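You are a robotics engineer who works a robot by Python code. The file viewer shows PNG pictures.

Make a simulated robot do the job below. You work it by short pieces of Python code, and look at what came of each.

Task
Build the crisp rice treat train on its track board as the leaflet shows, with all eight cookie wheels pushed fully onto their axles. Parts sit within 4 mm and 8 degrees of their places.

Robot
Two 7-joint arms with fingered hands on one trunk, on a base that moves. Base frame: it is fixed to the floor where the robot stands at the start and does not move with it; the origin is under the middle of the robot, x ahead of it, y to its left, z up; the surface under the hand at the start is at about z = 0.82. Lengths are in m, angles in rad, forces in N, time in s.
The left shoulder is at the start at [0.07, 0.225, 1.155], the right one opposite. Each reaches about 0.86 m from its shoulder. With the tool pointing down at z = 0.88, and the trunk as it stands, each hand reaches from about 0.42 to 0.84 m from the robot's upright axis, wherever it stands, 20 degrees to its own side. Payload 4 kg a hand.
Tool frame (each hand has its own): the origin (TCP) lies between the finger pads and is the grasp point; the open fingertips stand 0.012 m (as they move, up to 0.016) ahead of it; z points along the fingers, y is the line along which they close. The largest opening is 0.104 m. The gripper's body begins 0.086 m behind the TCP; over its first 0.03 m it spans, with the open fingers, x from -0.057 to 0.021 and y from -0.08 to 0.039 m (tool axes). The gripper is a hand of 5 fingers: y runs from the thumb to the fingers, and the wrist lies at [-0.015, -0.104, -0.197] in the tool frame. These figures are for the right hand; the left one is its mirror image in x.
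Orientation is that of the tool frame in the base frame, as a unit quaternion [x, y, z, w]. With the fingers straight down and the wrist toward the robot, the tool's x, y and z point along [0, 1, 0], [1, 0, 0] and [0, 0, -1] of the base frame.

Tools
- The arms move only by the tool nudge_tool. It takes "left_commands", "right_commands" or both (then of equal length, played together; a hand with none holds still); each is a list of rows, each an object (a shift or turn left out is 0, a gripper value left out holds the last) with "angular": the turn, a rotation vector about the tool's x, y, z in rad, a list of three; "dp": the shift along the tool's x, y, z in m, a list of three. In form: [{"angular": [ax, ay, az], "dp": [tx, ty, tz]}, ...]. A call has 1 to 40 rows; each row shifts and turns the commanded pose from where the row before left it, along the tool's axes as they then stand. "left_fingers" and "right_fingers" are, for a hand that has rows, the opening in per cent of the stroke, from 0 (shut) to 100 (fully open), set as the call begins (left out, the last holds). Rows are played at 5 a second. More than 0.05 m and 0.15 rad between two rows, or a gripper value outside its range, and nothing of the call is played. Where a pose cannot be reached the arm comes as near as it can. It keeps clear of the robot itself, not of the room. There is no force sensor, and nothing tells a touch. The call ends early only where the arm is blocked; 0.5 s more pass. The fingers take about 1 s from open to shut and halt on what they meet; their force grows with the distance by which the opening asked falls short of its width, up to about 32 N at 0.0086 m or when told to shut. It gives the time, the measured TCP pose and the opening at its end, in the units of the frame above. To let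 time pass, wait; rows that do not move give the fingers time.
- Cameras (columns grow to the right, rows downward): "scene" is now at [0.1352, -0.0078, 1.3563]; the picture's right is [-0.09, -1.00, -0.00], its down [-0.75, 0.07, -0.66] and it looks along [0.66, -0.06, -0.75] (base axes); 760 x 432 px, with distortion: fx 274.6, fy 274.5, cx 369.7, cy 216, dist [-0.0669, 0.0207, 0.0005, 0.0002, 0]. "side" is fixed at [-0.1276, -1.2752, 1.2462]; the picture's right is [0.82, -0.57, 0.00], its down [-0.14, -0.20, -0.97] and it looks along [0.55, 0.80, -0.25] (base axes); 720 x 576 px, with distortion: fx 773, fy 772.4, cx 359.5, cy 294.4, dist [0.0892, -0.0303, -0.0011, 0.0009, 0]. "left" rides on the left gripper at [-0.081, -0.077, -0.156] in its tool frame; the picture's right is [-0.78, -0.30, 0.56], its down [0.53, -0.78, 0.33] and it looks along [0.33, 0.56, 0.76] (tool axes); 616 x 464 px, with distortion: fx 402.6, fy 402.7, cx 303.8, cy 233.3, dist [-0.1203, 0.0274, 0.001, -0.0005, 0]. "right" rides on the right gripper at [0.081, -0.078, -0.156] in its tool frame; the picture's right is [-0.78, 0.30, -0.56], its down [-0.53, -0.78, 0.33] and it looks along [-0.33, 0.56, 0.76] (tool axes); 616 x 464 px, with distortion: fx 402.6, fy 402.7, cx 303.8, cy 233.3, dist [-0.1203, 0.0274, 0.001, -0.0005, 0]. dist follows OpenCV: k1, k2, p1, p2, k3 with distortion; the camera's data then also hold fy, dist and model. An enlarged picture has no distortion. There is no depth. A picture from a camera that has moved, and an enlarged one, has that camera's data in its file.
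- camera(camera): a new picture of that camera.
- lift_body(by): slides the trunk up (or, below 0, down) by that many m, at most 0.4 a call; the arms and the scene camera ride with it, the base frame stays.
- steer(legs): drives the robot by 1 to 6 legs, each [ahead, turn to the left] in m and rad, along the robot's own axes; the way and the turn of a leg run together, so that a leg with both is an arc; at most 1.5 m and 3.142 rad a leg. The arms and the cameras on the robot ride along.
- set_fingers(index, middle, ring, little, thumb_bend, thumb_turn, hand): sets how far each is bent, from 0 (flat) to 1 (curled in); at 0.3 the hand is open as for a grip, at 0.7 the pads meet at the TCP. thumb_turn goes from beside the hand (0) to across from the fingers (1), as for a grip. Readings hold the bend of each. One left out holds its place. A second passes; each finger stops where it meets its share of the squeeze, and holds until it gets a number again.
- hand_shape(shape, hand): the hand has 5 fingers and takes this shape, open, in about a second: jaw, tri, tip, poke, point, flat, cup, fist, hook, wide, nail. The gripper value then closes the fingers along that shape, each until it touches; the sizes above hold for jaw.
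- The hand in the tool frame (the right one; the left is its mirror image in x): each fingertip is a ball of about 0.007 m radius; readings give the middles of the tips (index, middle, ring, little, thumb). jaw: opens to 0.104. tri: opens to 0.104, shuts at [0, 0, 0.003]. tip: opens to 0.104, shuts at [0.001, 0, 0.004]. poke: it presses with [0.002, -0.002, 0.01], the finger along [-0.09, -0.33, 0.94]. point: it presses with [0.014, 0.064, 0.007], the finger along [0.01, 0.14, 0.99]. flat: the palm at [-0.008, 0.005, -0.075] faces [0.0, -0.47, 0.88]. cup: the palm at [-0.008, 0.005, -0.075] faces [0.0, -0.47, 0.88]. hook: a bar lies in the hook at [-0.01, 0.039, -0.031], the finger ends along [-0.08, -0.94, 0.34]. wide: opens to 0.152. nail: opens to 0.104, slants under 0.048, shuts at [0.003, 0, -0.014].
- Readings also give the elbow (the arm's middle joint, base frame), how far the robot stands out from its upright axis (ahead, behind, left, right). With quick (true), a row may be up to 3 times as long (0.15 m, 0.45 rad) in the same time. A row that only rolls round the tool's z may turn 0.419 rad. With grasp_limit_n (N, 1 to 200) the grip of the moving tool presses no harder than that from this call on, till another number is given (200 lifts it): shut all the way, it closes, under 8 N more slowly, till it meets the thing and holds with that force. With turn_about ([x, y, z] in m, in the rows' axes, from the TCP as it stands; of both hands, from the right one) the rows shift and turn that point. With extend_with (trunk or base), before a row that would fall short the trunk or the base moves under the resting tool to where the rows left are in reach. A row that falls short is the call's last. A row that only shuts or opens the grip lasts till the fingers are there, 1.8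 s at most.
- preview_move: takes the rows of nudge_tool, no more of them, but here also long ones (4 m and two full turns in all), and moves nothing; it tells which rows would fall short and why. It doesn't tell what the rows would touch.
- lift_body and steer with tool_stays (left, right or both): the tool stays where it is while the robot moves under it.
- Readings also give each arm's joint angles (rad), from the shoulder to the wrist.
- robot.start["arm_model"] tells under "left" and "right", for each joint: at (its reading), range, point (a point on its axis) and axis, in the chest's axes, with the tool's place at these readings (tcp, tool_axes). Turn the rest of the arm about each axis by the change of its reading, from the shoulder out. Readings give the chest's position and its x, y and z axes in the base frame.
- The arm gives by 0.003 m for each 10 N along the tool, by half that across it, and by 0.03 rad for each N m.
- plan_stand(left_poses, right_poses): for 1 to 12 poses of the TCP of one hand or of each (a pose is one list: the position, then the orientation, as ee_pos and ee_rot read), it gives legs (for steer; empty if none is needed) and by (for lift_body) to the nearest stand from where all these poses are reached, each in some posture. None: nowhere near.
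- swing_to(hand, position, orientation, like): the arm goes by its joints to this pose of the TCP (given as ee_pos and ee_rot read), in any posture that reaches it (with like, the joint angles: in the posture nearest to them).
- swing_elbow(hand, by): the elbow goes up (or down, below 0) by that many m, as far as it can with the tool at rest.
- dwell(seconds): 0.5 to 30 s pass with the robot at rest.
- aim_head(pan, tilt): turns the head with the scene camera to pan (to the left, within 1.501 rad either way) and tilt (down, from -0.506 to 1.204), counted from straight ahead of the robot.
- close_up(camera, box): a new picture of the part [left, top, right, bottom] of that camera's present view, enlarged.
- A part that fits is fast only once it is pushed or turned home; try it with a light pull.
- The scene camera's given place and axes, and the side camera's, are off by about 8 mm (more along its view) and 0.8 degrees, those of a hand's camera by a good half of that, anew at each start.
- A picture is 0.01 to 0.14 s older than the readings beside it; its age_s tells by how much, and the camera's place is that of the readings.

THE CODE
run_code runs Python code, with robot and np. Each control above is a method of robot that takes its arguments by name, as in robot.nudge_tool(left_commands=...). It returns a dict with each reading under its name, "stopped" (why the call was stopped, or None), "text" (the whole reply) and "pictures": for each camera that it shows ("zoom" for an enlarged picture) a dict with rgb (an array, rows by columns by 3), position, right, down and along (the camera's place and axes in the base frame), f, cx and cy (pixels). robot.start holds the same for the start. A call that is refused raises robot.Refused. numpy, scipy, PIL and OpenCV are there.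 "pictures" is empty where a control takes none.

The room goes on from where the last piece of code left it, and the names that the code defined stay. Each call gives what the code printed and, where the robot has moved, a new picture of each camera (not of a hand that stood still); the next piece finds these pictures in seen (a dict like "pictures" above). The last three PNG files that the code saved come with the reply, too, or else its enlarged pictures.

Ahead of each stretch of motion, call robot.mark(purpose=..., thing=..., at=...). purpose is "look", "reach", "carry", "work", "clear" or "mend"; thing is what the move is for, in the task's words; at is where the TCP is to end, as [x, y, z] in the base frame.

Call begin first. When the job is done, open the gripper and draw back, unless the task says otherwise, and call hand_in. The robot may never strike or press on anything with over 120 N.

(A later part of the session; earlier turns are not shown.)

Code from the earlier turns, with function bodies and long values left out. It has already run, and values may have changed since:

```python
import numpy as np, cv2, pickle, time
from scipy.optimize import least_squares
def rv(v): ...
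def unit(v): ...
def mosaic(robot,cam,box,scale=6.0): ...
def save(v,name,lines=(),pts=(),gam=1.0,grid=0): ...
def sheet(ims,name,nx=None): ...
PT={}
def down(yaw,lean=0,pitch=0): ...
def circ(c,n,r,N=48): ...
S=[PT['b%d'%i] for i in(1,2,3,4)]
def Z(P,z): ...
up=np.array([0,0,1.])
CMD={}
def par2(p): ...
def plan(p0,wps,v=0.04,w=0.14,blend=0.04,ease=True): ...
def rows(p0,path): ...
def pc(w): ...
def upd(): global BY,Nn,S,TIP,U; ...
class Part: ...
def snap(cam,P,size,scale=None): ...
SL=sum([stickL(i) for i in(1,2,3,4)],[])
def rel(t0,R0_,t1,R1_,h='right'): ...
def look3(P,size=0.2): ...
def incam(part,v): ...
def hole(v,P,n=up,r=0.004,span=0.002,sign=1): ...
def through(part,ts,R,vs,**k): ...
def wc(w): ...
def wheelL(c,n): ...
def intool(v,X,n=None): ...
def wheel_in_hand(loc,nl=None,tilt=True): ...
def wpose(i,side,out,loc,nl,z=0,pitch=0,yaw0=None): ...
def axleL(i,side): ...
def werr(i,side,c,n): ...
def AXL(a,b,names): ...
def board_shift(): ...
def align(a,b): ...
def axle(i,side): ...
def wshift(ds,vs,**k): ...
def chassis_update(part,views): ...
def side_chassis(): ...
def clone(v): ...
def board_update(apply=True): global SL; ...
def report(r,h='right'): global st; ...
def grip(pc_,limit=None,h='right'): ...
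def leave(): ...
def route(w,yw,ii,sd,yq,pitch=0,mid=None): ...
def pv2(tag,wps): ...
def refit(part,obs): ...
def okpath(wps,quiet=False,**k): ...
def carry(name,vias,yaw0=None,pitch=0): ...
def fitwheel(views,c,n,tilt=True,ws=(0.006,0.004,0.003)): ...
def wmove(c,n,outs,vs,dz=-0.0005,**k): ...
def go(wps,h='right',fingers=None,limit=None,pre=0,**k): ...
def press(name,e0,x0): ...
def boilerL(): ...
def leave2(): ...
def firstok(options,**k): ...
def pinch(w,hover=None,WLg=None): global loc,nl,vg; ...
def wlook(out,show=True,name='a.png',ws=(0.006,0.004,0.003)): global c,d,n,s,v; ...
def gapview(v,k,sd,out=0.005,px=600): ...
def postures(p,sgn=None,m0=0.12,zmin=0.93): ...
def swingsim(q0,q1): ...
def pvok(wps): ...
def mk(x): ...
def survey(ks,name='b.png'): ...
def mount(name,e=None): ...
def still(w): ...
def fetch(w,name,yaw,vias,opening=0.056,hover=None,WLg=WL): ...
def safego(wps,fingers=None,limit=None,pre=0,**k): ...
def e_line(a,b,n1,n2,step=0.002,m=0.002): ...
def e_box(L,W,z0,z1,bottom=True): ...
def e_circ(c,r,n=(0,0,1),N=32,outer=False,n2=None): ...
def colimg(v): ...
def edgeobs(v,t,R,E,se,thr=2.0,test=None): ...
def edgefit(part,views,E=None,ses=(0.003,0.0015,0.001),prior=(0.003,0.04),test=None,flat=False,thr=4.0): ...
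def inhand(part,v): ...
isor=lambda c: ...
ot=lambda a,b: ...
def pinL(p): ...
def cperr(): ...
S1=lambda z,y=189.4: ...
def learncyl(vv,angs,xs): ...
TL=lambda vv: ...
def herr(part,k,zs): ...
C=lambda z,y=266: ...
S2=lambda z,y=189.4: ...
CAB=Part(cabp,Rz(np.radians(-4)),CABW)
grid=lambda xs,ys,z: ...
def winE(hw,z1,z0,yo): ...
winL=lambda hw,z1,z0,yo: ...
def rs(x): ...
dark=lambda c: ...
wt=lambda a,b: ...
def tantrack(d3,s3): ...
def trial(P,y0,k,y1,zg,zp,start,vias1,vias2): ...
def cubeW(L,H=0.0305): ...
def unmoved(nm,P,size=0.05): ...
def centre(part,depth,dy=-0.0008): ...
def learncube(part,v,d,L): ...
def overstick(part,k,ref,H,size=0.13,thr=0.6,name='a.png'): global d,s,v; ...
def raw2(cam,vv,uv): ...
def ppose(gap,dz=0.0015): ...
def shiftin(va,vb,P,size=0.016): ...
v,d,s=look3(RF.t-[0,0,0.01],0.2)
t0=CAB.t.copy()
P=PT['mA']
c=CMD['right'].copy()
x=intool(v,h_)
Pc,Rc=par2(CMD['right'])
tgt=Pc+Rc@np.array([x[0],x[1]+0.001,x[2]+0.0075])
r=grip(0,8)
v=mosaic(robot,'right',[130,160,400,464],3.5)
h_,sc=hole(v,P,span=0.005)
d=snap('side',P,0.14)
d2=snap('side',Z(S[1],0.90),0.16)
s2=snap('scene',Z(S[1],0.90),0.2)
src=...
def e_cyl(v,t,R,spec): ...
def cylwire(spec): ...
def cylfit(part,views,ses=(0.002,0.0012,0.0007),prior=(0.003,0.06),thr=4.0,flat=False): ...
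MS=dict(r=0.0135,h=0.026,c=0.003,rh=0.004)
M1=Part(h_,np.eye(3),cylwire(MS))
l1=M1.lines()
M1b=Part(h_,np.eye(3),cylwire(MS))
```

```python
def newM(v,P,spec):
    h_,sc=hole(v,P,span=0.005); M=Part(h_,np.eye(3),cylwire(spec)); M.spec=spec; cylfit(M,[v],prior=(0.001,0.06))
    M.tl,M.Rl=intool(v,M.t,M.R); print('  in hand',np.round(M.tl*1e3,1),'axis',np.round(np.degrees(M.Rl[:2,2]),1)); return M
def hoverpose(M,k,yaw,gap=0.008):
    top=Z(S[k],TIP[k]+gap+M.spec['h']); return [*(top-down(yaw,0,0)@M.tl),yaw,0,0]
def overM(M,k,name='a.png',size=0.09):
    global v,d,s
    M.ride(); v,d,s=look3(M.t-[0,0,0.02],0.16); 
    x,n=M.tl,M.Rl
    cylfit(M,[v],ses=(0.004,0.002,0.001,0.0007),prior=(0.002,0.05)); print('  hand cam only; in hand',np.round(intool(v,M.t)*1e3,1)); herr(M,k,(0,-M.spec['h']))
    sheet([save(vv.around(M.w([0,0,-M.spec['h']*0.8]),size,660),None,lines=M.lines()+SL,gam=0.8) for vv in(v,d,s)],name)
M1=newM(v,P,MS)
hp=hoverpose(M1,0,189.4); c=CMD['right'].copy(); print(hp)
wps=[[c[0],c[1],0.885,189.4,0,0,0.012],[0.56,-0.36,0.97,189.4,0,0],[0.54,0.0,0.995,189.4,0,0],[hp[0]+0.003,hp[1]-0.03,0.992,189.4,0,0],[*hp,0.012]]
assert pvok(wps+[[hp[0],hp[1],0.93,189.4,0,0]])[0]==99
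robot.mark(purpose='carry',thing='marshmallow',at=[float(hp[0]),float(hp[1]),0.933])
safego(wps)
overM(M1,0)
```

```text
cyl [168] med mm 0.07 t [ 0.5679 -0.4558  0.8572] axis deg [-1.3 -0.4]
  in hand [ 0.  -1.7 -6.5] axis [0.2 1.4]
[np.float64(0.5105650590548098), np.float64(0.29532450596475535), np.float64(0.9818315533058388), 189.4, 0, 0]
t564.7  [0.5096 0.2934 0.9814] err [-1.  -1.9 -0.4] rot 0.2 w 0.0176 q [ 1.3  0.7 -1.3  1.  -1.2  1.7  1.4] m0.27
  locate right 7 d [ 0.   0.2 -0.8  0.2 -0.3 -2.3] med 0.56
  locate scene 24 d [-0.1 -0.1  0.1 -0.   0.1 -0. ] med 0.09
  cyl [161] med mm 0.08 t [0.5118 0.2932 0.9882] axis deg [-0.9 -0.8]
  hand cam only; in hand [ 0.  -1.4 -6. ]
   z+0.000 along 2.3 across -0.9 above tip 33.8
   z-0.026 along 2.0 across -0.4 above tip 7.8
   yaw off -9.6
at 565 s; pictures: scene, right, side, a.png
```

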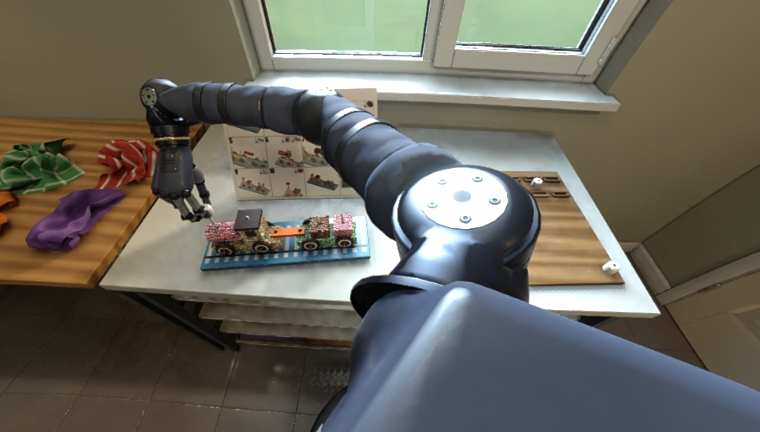

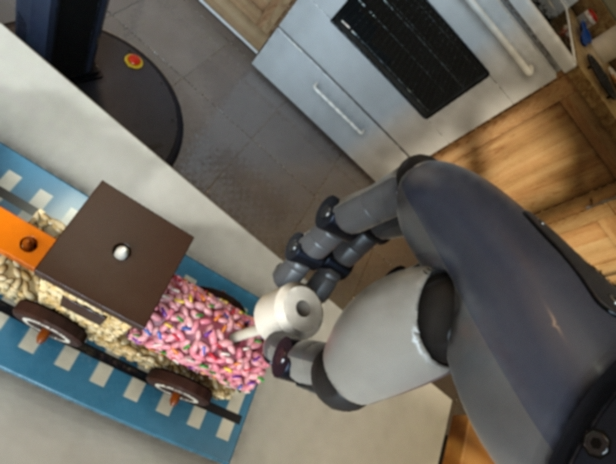

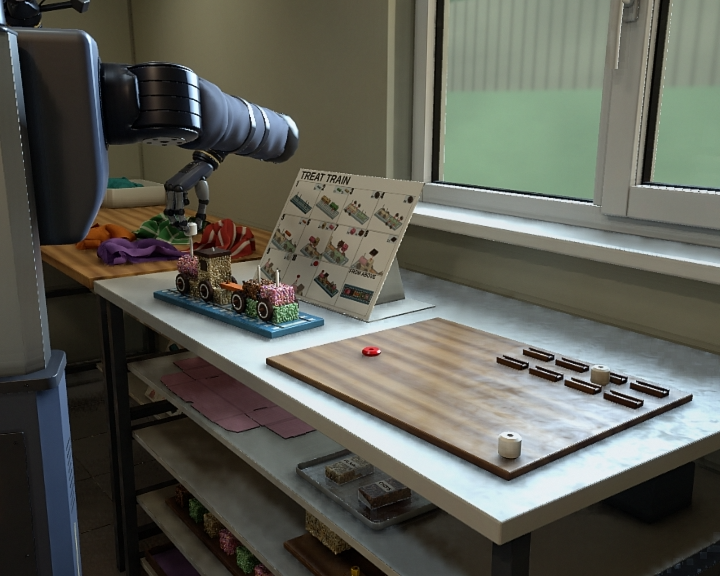

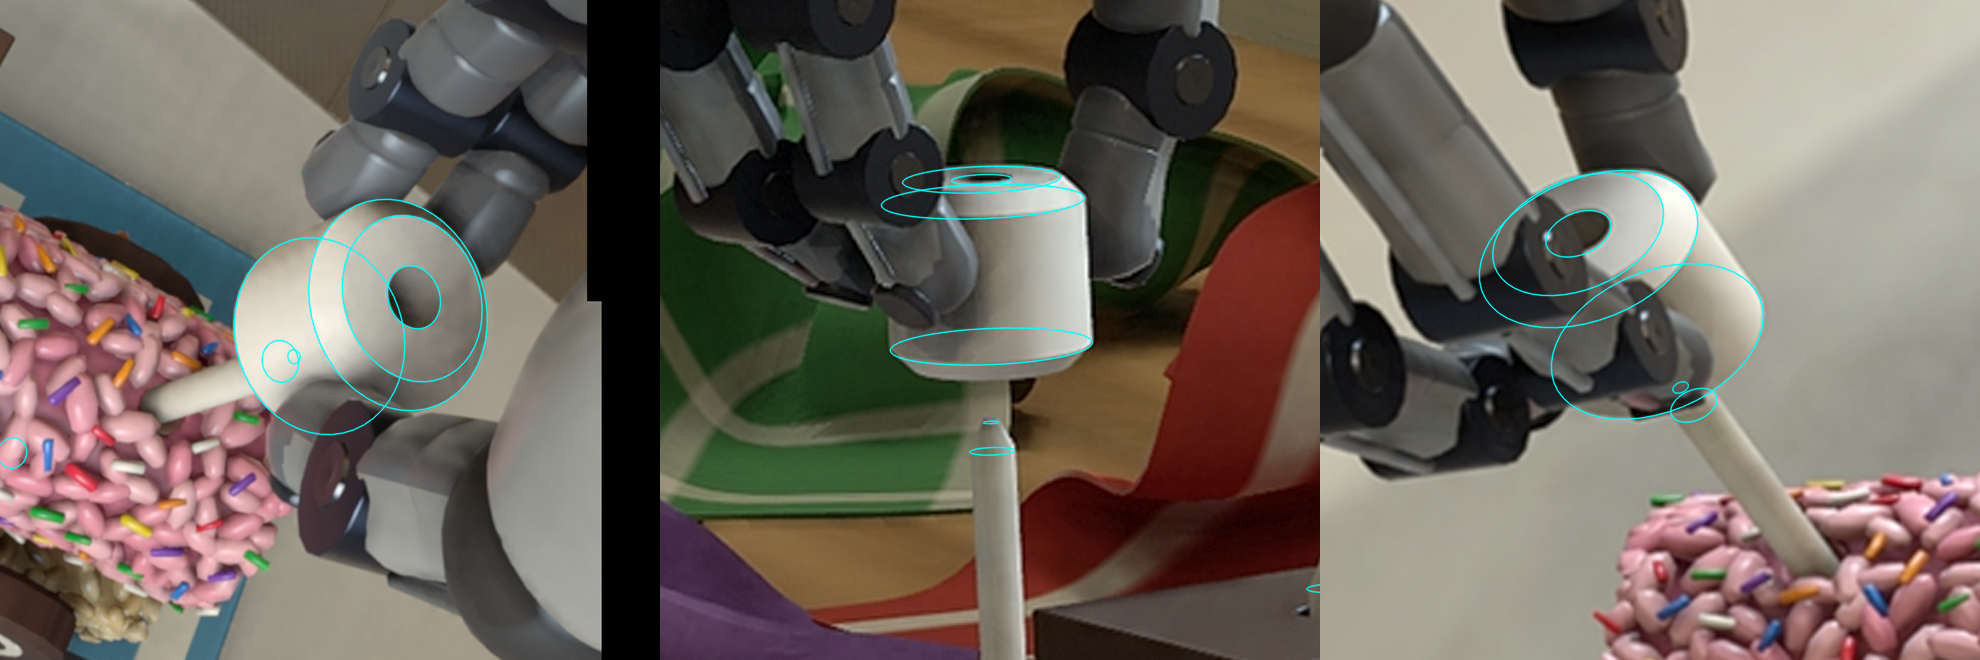

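```python
def upright(R):
    a=np.cross(R[:,2],up); return rv(a)@R
def lowerM(M,k,ztop,off=np.zeros(3),vs=(0.003,0.006,0.003)):
    tg=Z(S[k],0)+off; R=upright(M.R); H=M.spec['h']
    ts=[Z(tg,TIP[k]+H+0.002),Z(tg,ztop+0.004),Z(tg,ztop)]
    wp=[[*rel(M.t,M.R,t,R),vv] for t,vv in zip(ts,vs)]; assert okpath(wp,blend=0.001,ease=False)
    return through(M,ts,R,list(vs))
r=lowerM(M1,0,0.9402)
M1.hold(); overM(M1,0)
```

```text
t566.9  [0.5111 0.2951 0.9358] err [ 0.1 -2.5  1.9] rot 0.4 w 0.0176 q [ 1.3  0.7 -1.3  0.9 -1.2  1.7  1.3] m0.32
  in hand [-0.2 -1.1 -4.4]
  locate right 6 d [ 1.3  0.  -0.1  0.3  0.2 -1.5] med 0.44
  locate scene 20 d [-0.1 -0.1  0.1 -0.2  0.1  0.3] med 0.12
  cyl [150] med mm 0.08 t [0.5126 0.2953 0.942 ] axis deg [ 0.1 -0.1]
  hand cam only; in hand [ 0.2 -1.6 -6.6]
   z+0.000 along 0.3 across 0.3 above tip -12.3
   z-0.026 along 0.2 across 0.3 above tip -38.3
   yaw off -9.5
at 567 s; pictures: scene, right, side, a.png
```

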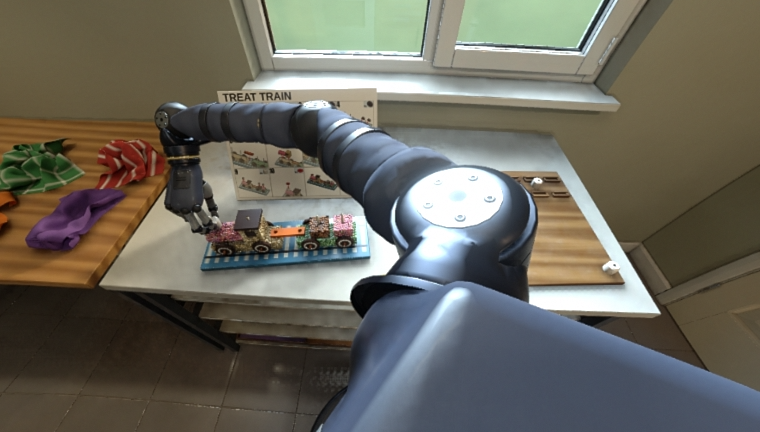

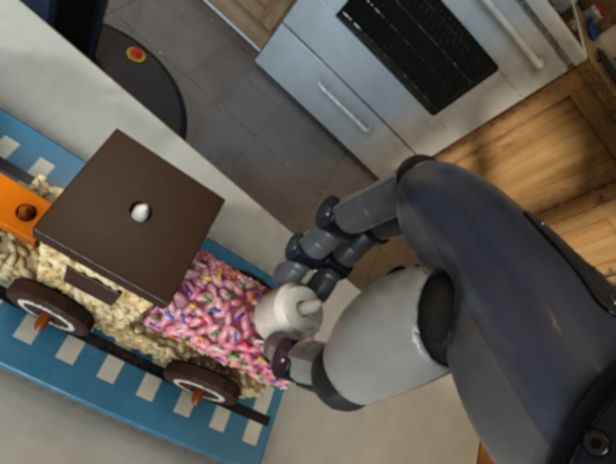

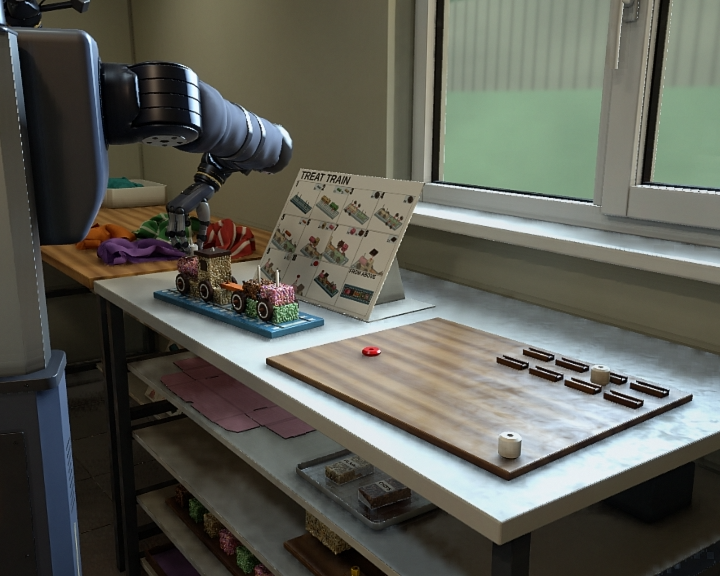

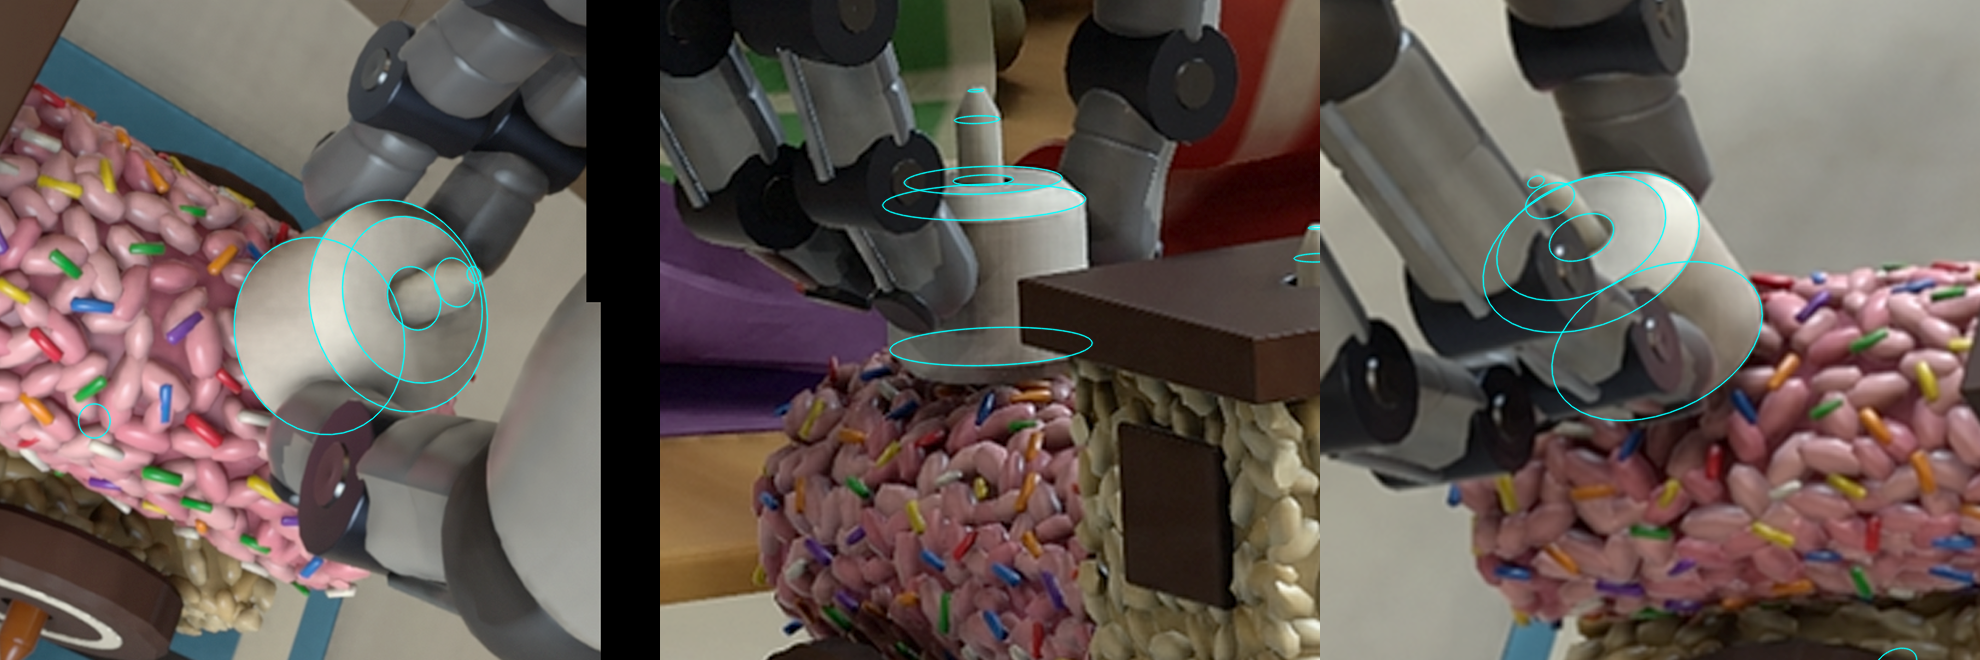

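```python
P=PT['mC']; c=CMD['right'].copy()
st=[[c[0],c[1],0.985,c[3],0,0]]
for y0 in (189.4,205,220):
    trial(P,y0,2,189.4,0.853,0.919,st,{'d':[[0.55,0.0,0.99,(189.4+y0)/2,0,0],[P[0]+0.005,P[1]+0.04,0.94,y0,0,0]]},{'d':[[0.54,-0.3,0.975,(189.4+y0)/2,0,0]]})
robot.mark(purpose='clear',thing='marshmallow',at=[float(c[0]),float(c[1]),0.985])
grip(pc(0.050))
v,d,s=look3(M1.t-[0,0,0.02],0.16); cylfit(M1,[v],ses=(0.003,0.002,0.001,0.0007),prior=(0.002,0.05)); herr(M1,0,(0,-0.026))
sheet([save(vv.around(M1.w([0,0,-0.02]),0.09,660),None,lines=M1.lines()+SL,gam=0.8) for vv in(v,d,s)],'a.png')
```

```text
189.4 189.4 ['d/d OK']
205 189.4 ['d/d OK']
220 189.4 ['d/d OK']
t568.7  [0.5113 0.2948 0.936 ] err [ 0.3 -2.8  2.1] rot 0.4 w 0.0489 q [ 1.3  0.7 -1.3  0.9 -1.2  1.7  1.3] m0.32
  locate right 6 d [ 1.3  0.  -0.2  0.2  0.2 -1.6] med 0.35
  locate scene 20 d [-0.  -0.1  0.1 -0.2  0.2  0.3] med 0.16
  cyl [166] med mm 0.02 t [0.5121 0.2952 0.9404] axis deg [-0.2  0.2]
   z+0.000 along 0.3 across -0.2 above tip -13.9
   z-0.026 along 0.4 across -0.1 above tip -39.9
   yaw off -9.5
at 569 s; pictures: scene, right, side, a.png
```

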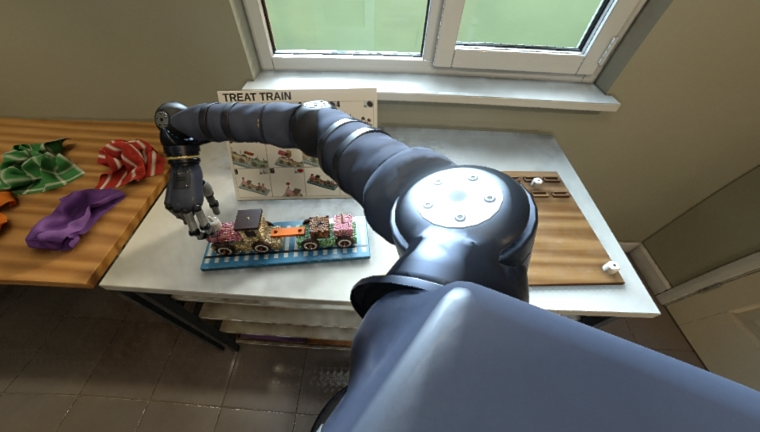

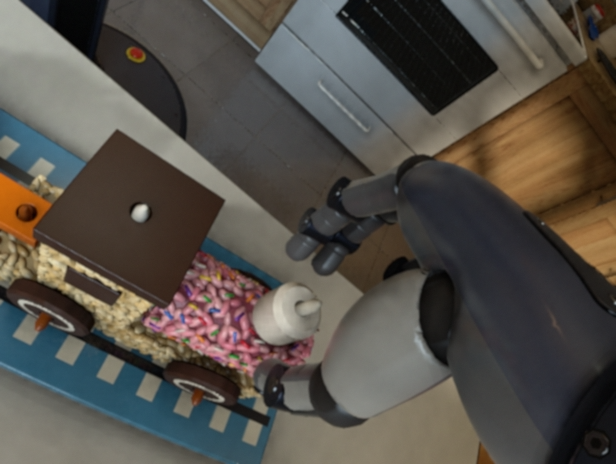

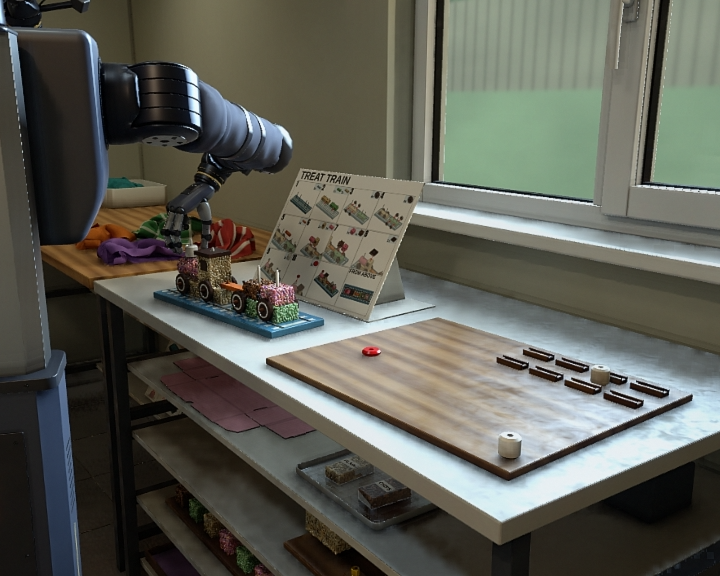

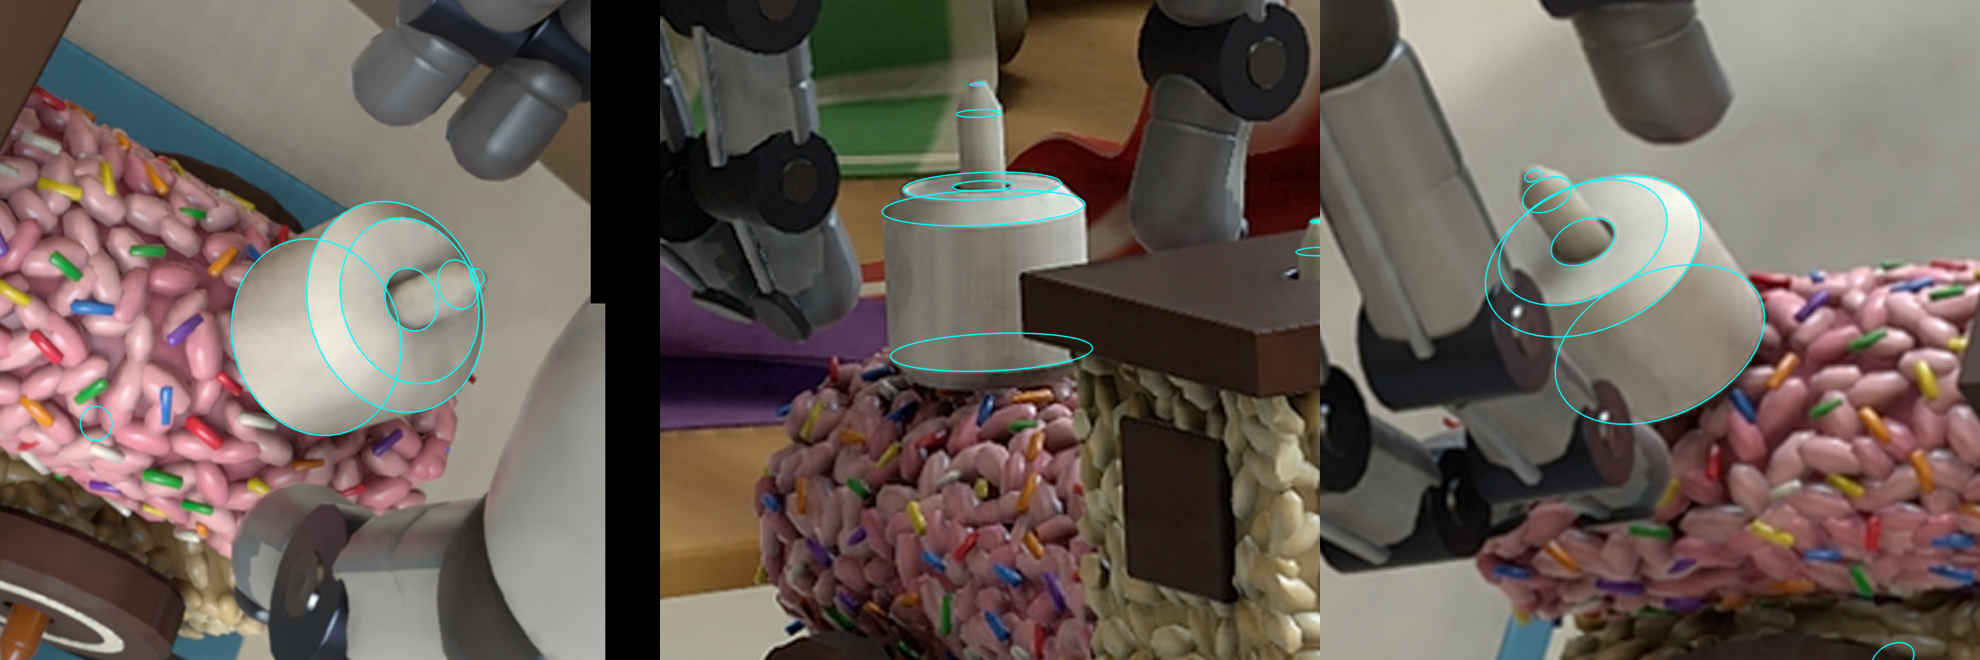

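```python
P=PT['mC']; c=CMD['right'].copy(); y0=205
robot.mark(purpose='reach',thing='marshmallow',at=[float(P[0]),float(P[1]),0.853])
safego([[c[0],c[1],0.988,c[3],0,0,0.014],[0.55,0.0,0.99,197,0,0],[P[0]+0.005,P[1]+0.04,0.93,y0,0,0],[P[0]-0.002,P[1]+0.001,0.882,y0,0,0]])
v=mosaic(robot,'right',[130,160,400,464],3.5)
h_,sc=hole(v,P,span=0.005); print(h_,sc,intool(v,h_))
d=snap('side',P,0.14)
sheet([save(vv.around(P-[0,0,0.005],0.12,660),None,lines=[circ(h_,up,0.004),circ(h_,up,0.0135)],gam=0.8) for vv in(v,d)],'a.png')
```

```text
t575.0  [ 0.5133 -0.6684  0.8821] err [ 5.1 -2.4  0.1] rot 0.4 w 0.0489 q [ 1.3  2.4 -2.6  1.1 -1.2  1.2 -0.8] m-0.02
Traceback (most recent call last):
  File "code171", line 3, in <module>
    safego([[c[0],c[1],0.988,c[3],0,0,0.014],[0.55,0.0,0.99,197,0,0],[P[0]+0.005,P[1]+0.04,0.93,y0,0,0],[P[0]-0.002,P[1]+0.001,0.882,y0,0,0]])
    ~~~~~~^^^^^^^^^^^^^^^^^^^^^^^^^^^^^^^^^^^^^^^^^^^^^^^^^^^^^^^^^^^^^^^^^^^^^^^^^^^^^^^^^^^^^^^^^^^^^^^^^^^^^^^^^^^^^^^^^^^^^^^^^^^^^^^^^^^^
  File "code96", line 3, in safego
    r=go(wps,fingers=fingers,limit=limit,pre=pre,**k); assert not r['stopped'] and perr()<0.0045,'stopped or off'
                                                              ^^^^^^^^^^^^^^^^^^^^^^^^^^^^^^^^^^
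AssertionError: stopped or off
at 575 s; pictures: scene, right, side
```

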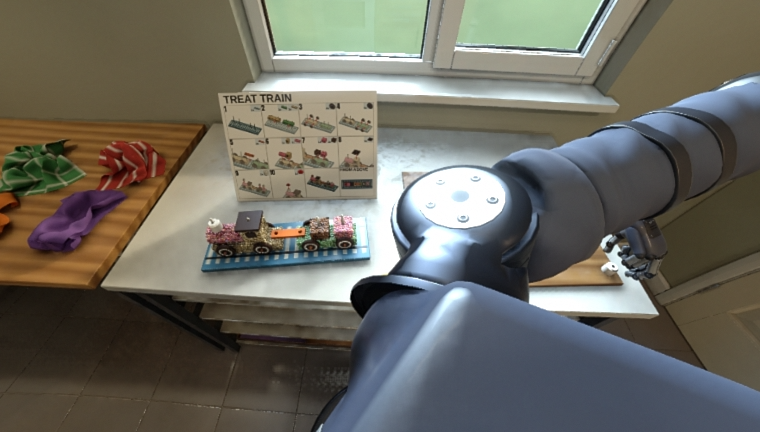

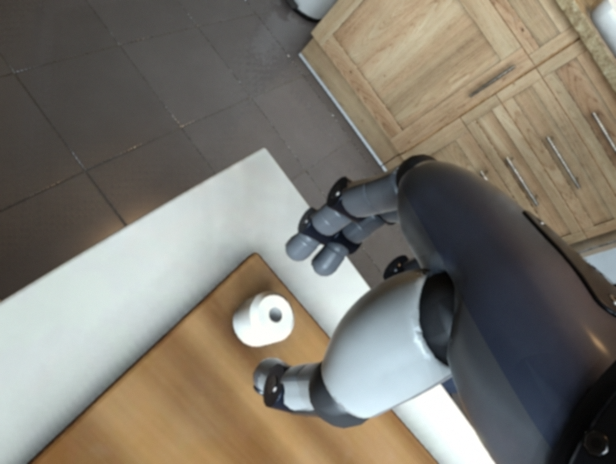

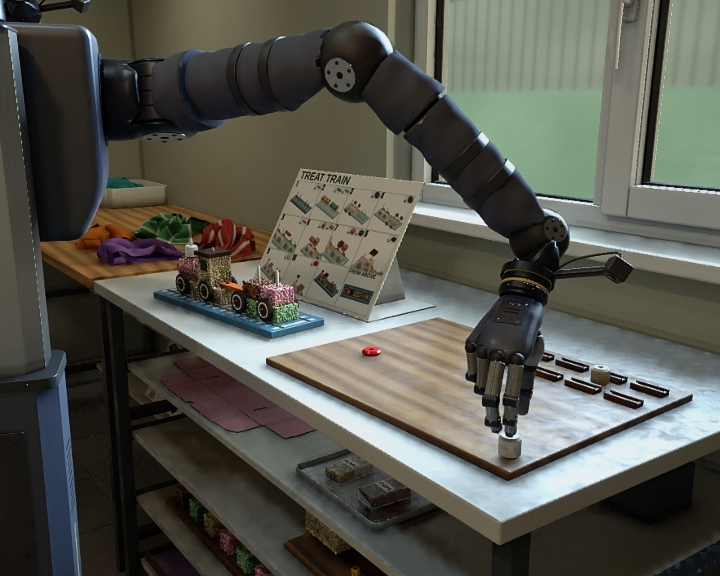

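```python
print(r['text'][:0]); 
v=mosaic(robot,'right',[130,160,400,464],3.5)
h_,sc=hole(v,P,span=0.005); x=intool(v,h_); print(h_,sc,x)
rr=robot.camera(camera='scene'); print({k:rr[k] for k in rr if 'chest' in k or 'joint' in k or 'ee_' in k})
for j in robot.start['arm_model']['right']['joints'] if 'joints' in robot.start['arm_model']['right'] else []: print(j['range'])
Pc,Rc=par2(CMD['right']); tgt=Pc+Rc@np.array([x[0],x[1]+0.0015,x[2]+0.0075]); print(tgt)
for y in (205,198,190,212):
    path=plan(CMD['right'],[[*tgt,y,0,0,0.012]]); print(y,robot.preview_move(right_commands=rows(CMD['right'],path))['text'][:300])
d=snap('side',P,0.14)
sheet([save(vv.around(P-[0,0,0.005],0.12,660),None,lines=[circ(h_,up,0.004),circ(h_,up,0.0135)],gam=0.8) for vv in(v,d)],'a.png')
```

```text
[ 0.5102 -0.6671  0.8585] 40.59576 [-0.0016  0.002   0.0242]
{}
[ 0.5044 -0.666   0.8503]
205 every row is in reach
right fingertips at the last pose, as now bent (base frame): [[0.482, -0.689, 0.845], [0.474, -0.674, 0.847], [0.502, -0.642, 0.907], [0.499, -0.631, 0.913], [0.537, -0.654, 0.847]]
198 every row is in reach
right fingertips at the last pose, as now bent (base frame): [[0.479, -0.686, 0.846], [0.474, -0.67, 0.847], [0.506, -0.642, 0.907], [0.504, -0.63, 0.913], [0.538, -0.657, 0.847]]
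190 every row is in reach
right fingertips at the last pose, as now bent (base frame): [[0.477, -0.682, 0.846], [0.474, -0.666, 0.847], [0.509, -0.642, 0.907], [0.509, -0.63, 0.913], [0.539, -0.662, 0.847]]
212 every row is in reach
right fingertips at the last pose, as now bent (base frame): [[0.484, -0.692, 0.845], [0.475, -0.678, 0.847], [0.499, -0.643, 0.907], [0.495, -0.632, 0.913], [0.535, -0.65, 0.847]]
at 575 s; pictures: scene, side, a.png
```

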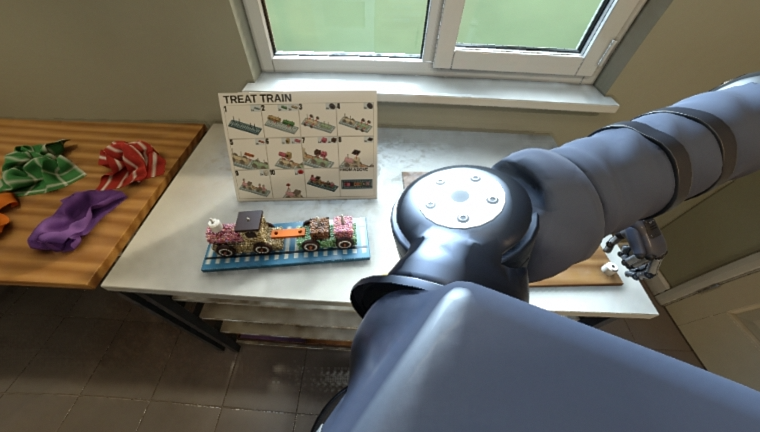

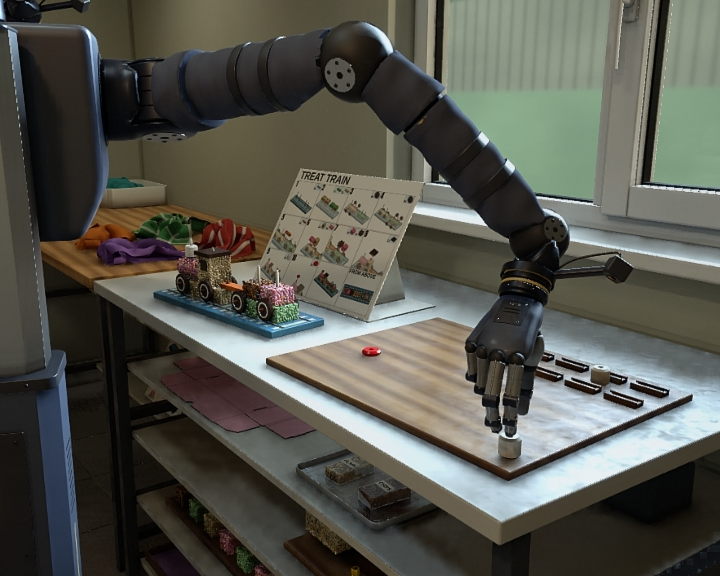

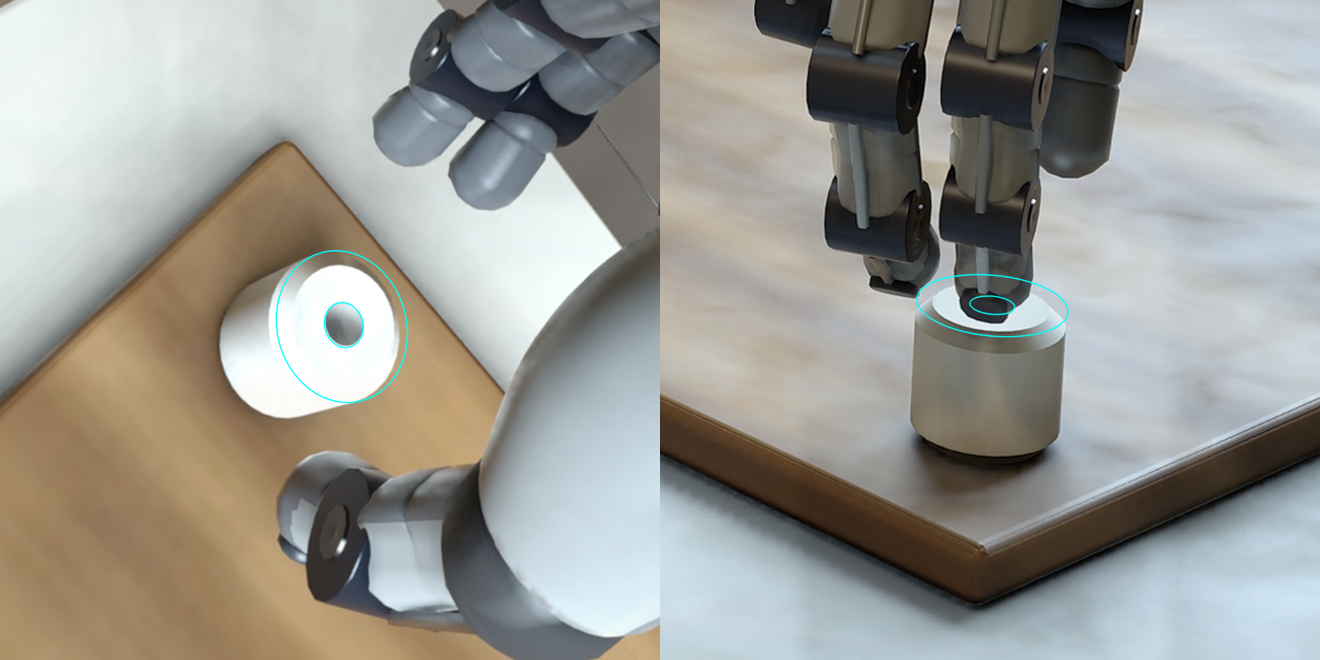

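```python
safego_=lambda *a,**k:(okpath(a[0]) and go(*a,**k))
r=safego_([[0.5058,-0.666,0.8515,198,0,0,0.012]])
v=mosaic(robot,'right',[130,160,400,464],3.5)
h_,sc=hole(v,P,span=0.005); x=intool(v,h_); print(h_,sc,x)
assert np.hypot(x[0],x[1]+0.001)<0.004 and -0.012<x[2]<-0.004
r=grip(0,8); print(np.round(r['right_fingertips'],4))
v=mosaic(robot,'right',[130,160,400,464],3.5); d=snap('side',P,0.14)
M3=newM(v,P,MS)
sheet([save(vv.around(P-[0,0,0.01],0.08,660),None,lines=M3.lines(),gam=0.8) for vv in(v,d)],'a.png')
```

```text
t576.0  [ 0.5091 -0.6679  0.8522] err [ 3.3 -1.9  0.7] rot 0.5 w 0.0489 q [ 1.5  2.4 -2.6  0.9 -1.3  1.3 -0.7] m-0.01
[ 0.51   -0.6696  0.8585] 40.580956 [ 0.0011 -0.0015 -0.0075]
t577.5  [ 0.5091 -0.668   0.8526] err [ 3.3 -2.   1.1] rot 0.5 w 0.02 q [ 1.5  2.4 -2.6  0.9 -1.3  1.3 -0.7] m-0.01
[[ 0.008   0.0138  0.0041]
 [-0.0084  0.0145  0.0038]
 [-0.0253 -0.0068 -0.0554]
 [-0.0368 -0.0085 -0.0625]
 [ 0.     -0.023   0.0037]]
  cyl [172] med mm 0.06 t [ 0.5123 -0.668   0.8582] axis deg [-0.2  0.1]
  in hand [ 0.2 -4.1 -6.9] axis [-0.3  0.5]
at 578 s; pictures: scene, right, side, a.png
```

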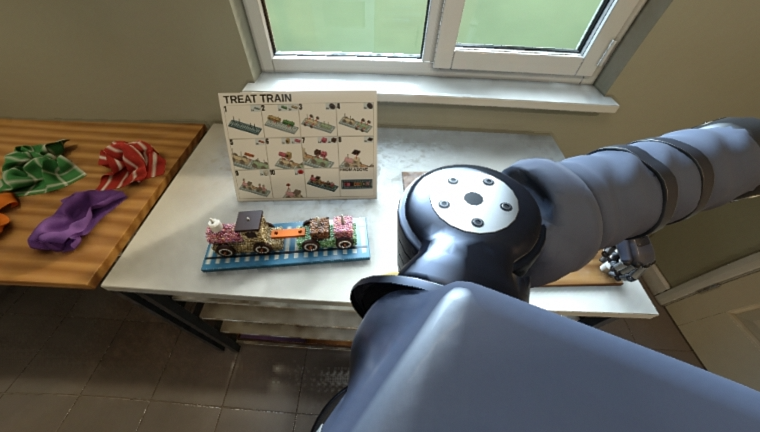

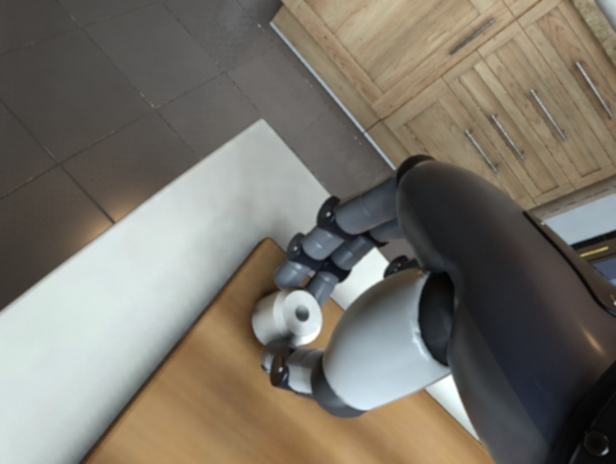

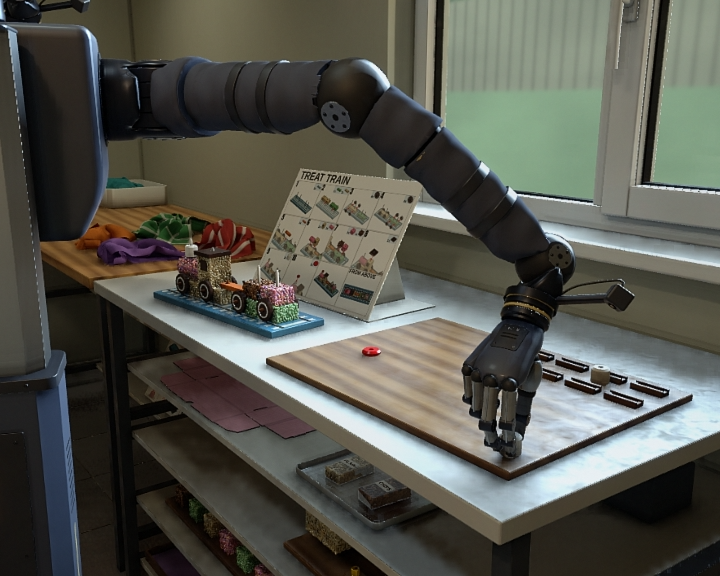

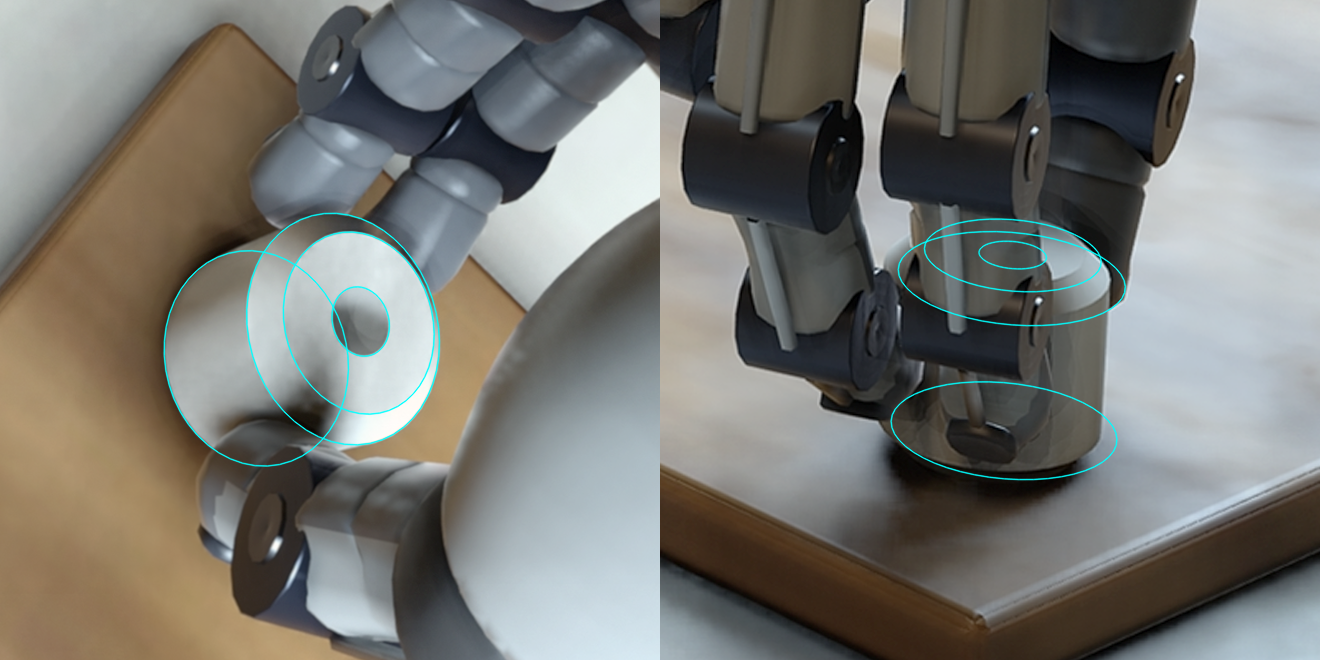

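```python
hp=hoverpose(M3,2,189.4); hp[0]-=0.001; hp[1]+=0.002; c=CMD['right'].copy(); print(np.round(hp,4))
wps=[[c[0],c[1]+0.002,0.885,c[3],0,0,0.012],[0.53,-0.55,0.94,195,0,0],[0.55,-0.1,0.98,190,0,0],[hp[0]+0.003,hp[1]-0.025,0.975,189.4,0,0],[*hp,0.012]]
print(pvok(wps+[[hp[0],hp[1],0.915,189.4,0,0]])); assert pvok(wps+[[hp[0],hp[1],0.915,189.4,0,0]])[0]==99 and okpath(wps)
robot.mark(purpose='carry',thing='marshmallow',at=[float(hp[0]),float(hp[1]),0.918])
r=go(wps)
overM(M3,2)
```

```text
[  0.5465   0.0604   0.9595 189.4      0.       0.    ]
(99, '')
t582.8  [0.5454 0.058  0.9593] err [-1.1 -2.4 -0.2] rot 0.5 w 0.0166 q [ 0.6  1.4 -0.7  1.8 -1.1  1.6  1.4] m0.38
  locate right 9 d [ 0.5 -0.8  0.3  0.6  0.6 -0. ] med 0.41
  locate scene 29 d [-0.1 -0.2 -0.1 -0.3  0.3 -0. ] med 0.15
  cyl [153] med mm 0.08 t [0.5487 0.0591 0.9661] axis deg [ 0.1 -2.3]
  hand cam only; in hand [-0.1 -3.3 -6.6]
   z+0.000 along -0.7 across -2.8 above tip 33.7
   z-0.026 along -1.8 across -2.7 above tip 7.7
   yaw off -17.9
at 583 s; pictures: scene, right, side, a.png
```

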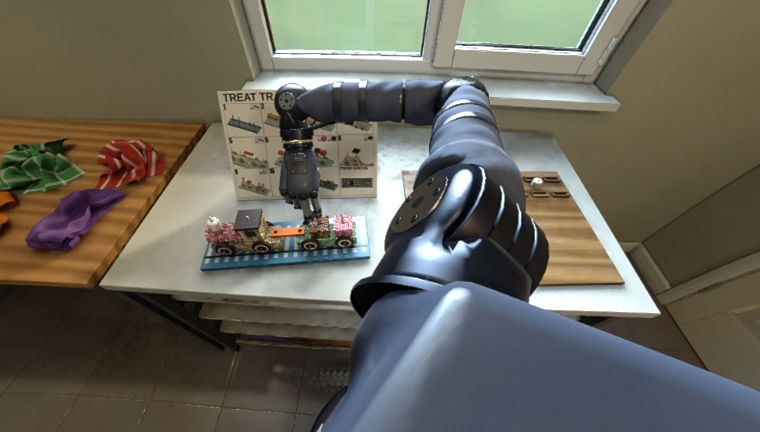

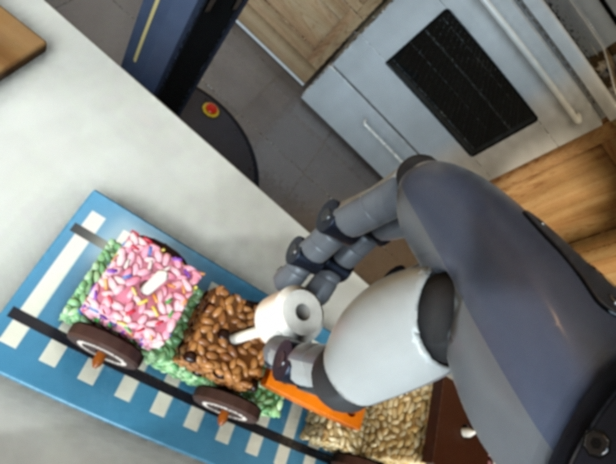

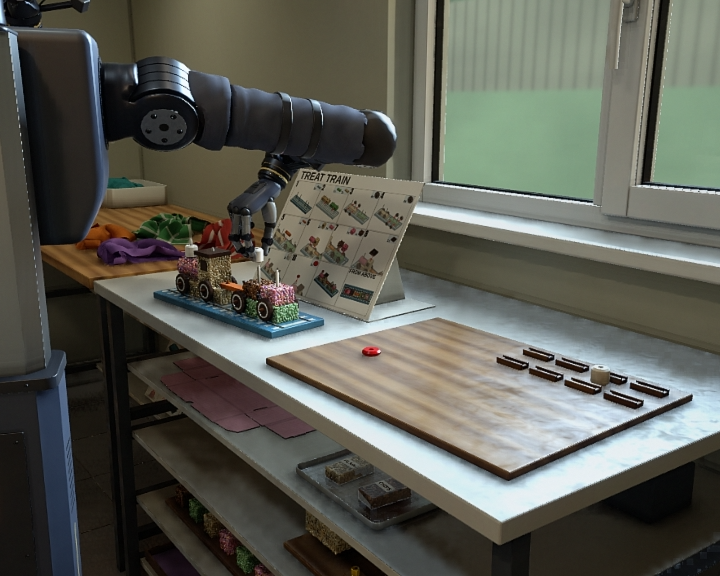

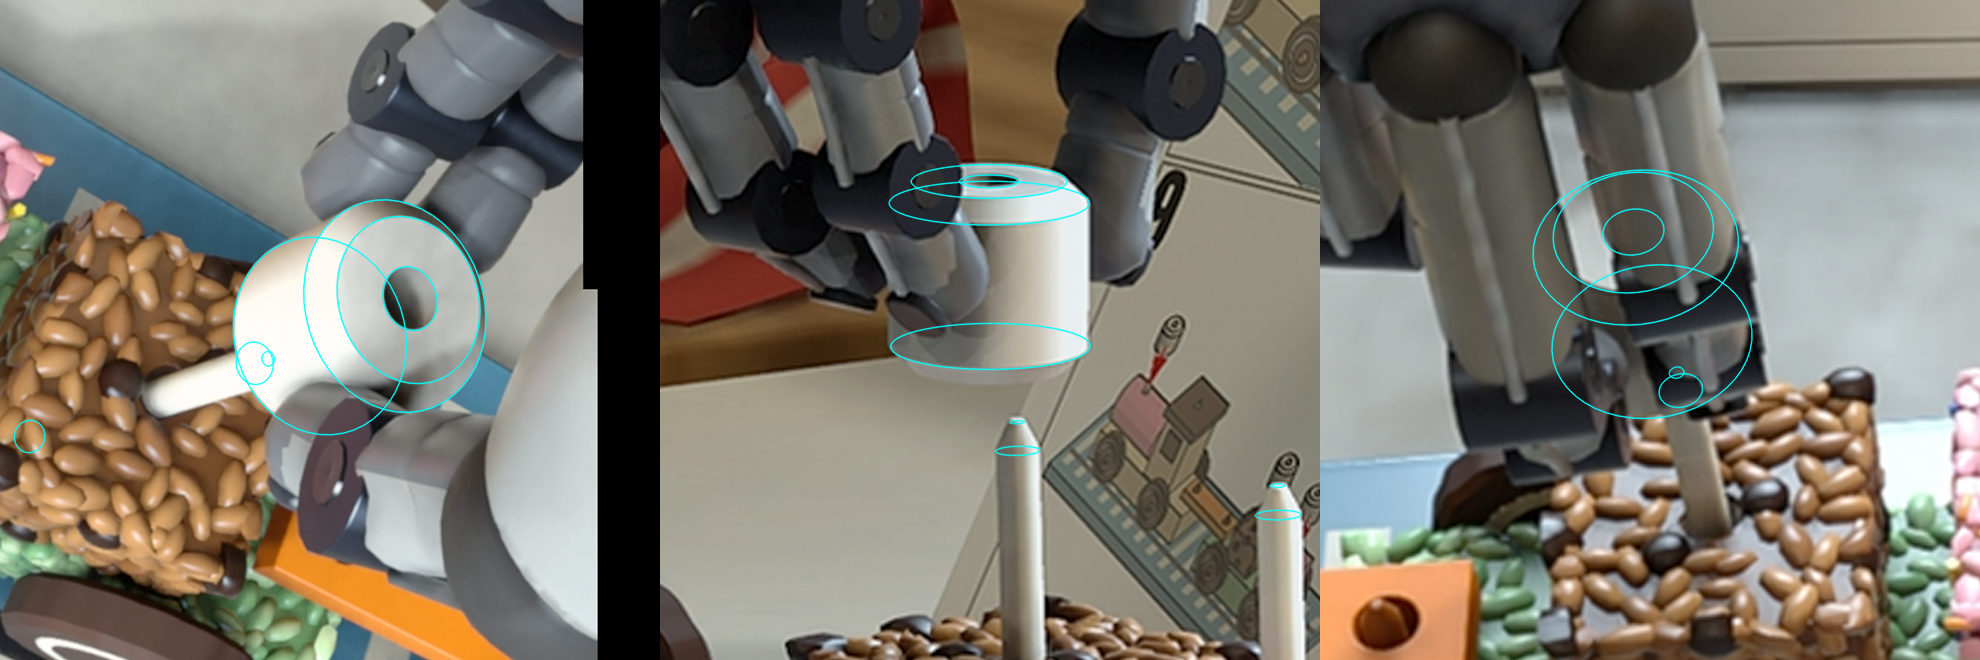

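```python
print({k:np.round(r[k],3).tolist() for k in r if ('elbow' in k or 'chest' in k)})
print(r['text'][:900])
```

```text
{'left_elbow': [-0.093, 0.297, 1.371], 'right_elbow': [0.62, -0.218, 1.183], 'chest position': [0.06, -0.146, 1.236], 'chest axes': [[0.345, 0.939, 0.0], [-0.939, 0.345, 0.0], [0.0, 0.0, 1.0]]}
clock: 582.8
left_ee_pos: [0.2612, 0.3595, 1.2369]
left_ee_rot: [0.175, 0.985, 0.0, 0.0]
left_width: 0.1035
left_shape: jaw
left_bend: [0.3, 0.3, 0.3, 0.3, 0.3, 0.97]
left_fingertips: [[-0.0064, 0.0578, 0.0035], [0.0108, 0.0586, 0.0043], [0.0278, 0.0594, -0.0007], [0.0432, 0.0575, -0.0199], [0.0001, -0.0592, 0.0016]]
left_joint angles: [1.997, 0.276, -1.489, 1.597, -1.782, 1.597, -1.831]
left_elbow: [-0.093, 0.2967, 1.3707]
right_ee_pos: [0.5454, 0.058, 0.9593]
right_ee_rot: [0.765, -0.644, -0.002, -0.001]
right_width: 0.0166
right_shape: tri
right_bend: [0.65, 0.65, 1.0, 1.0, 0.61, 1.0]
right_fingertips: [[0.0084, 0.012, 0.004], [-0.0086, 0.0138, 0.0035], [-0.0258, -0.0039, -0.0661], [-0.0368, -0.0065, -0.0699], [-0.0004, -0.0211, 0.0032]]
right_joint angles: [0.607, 1.382, -0.723, 1.768, -1.108, 1.632, 1.365]
right_elbow: [0.6199, -0.2182, 1.1831]
right joints allow a turn about the to
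at 583 s; pictures: none, as the robot has not moved
```

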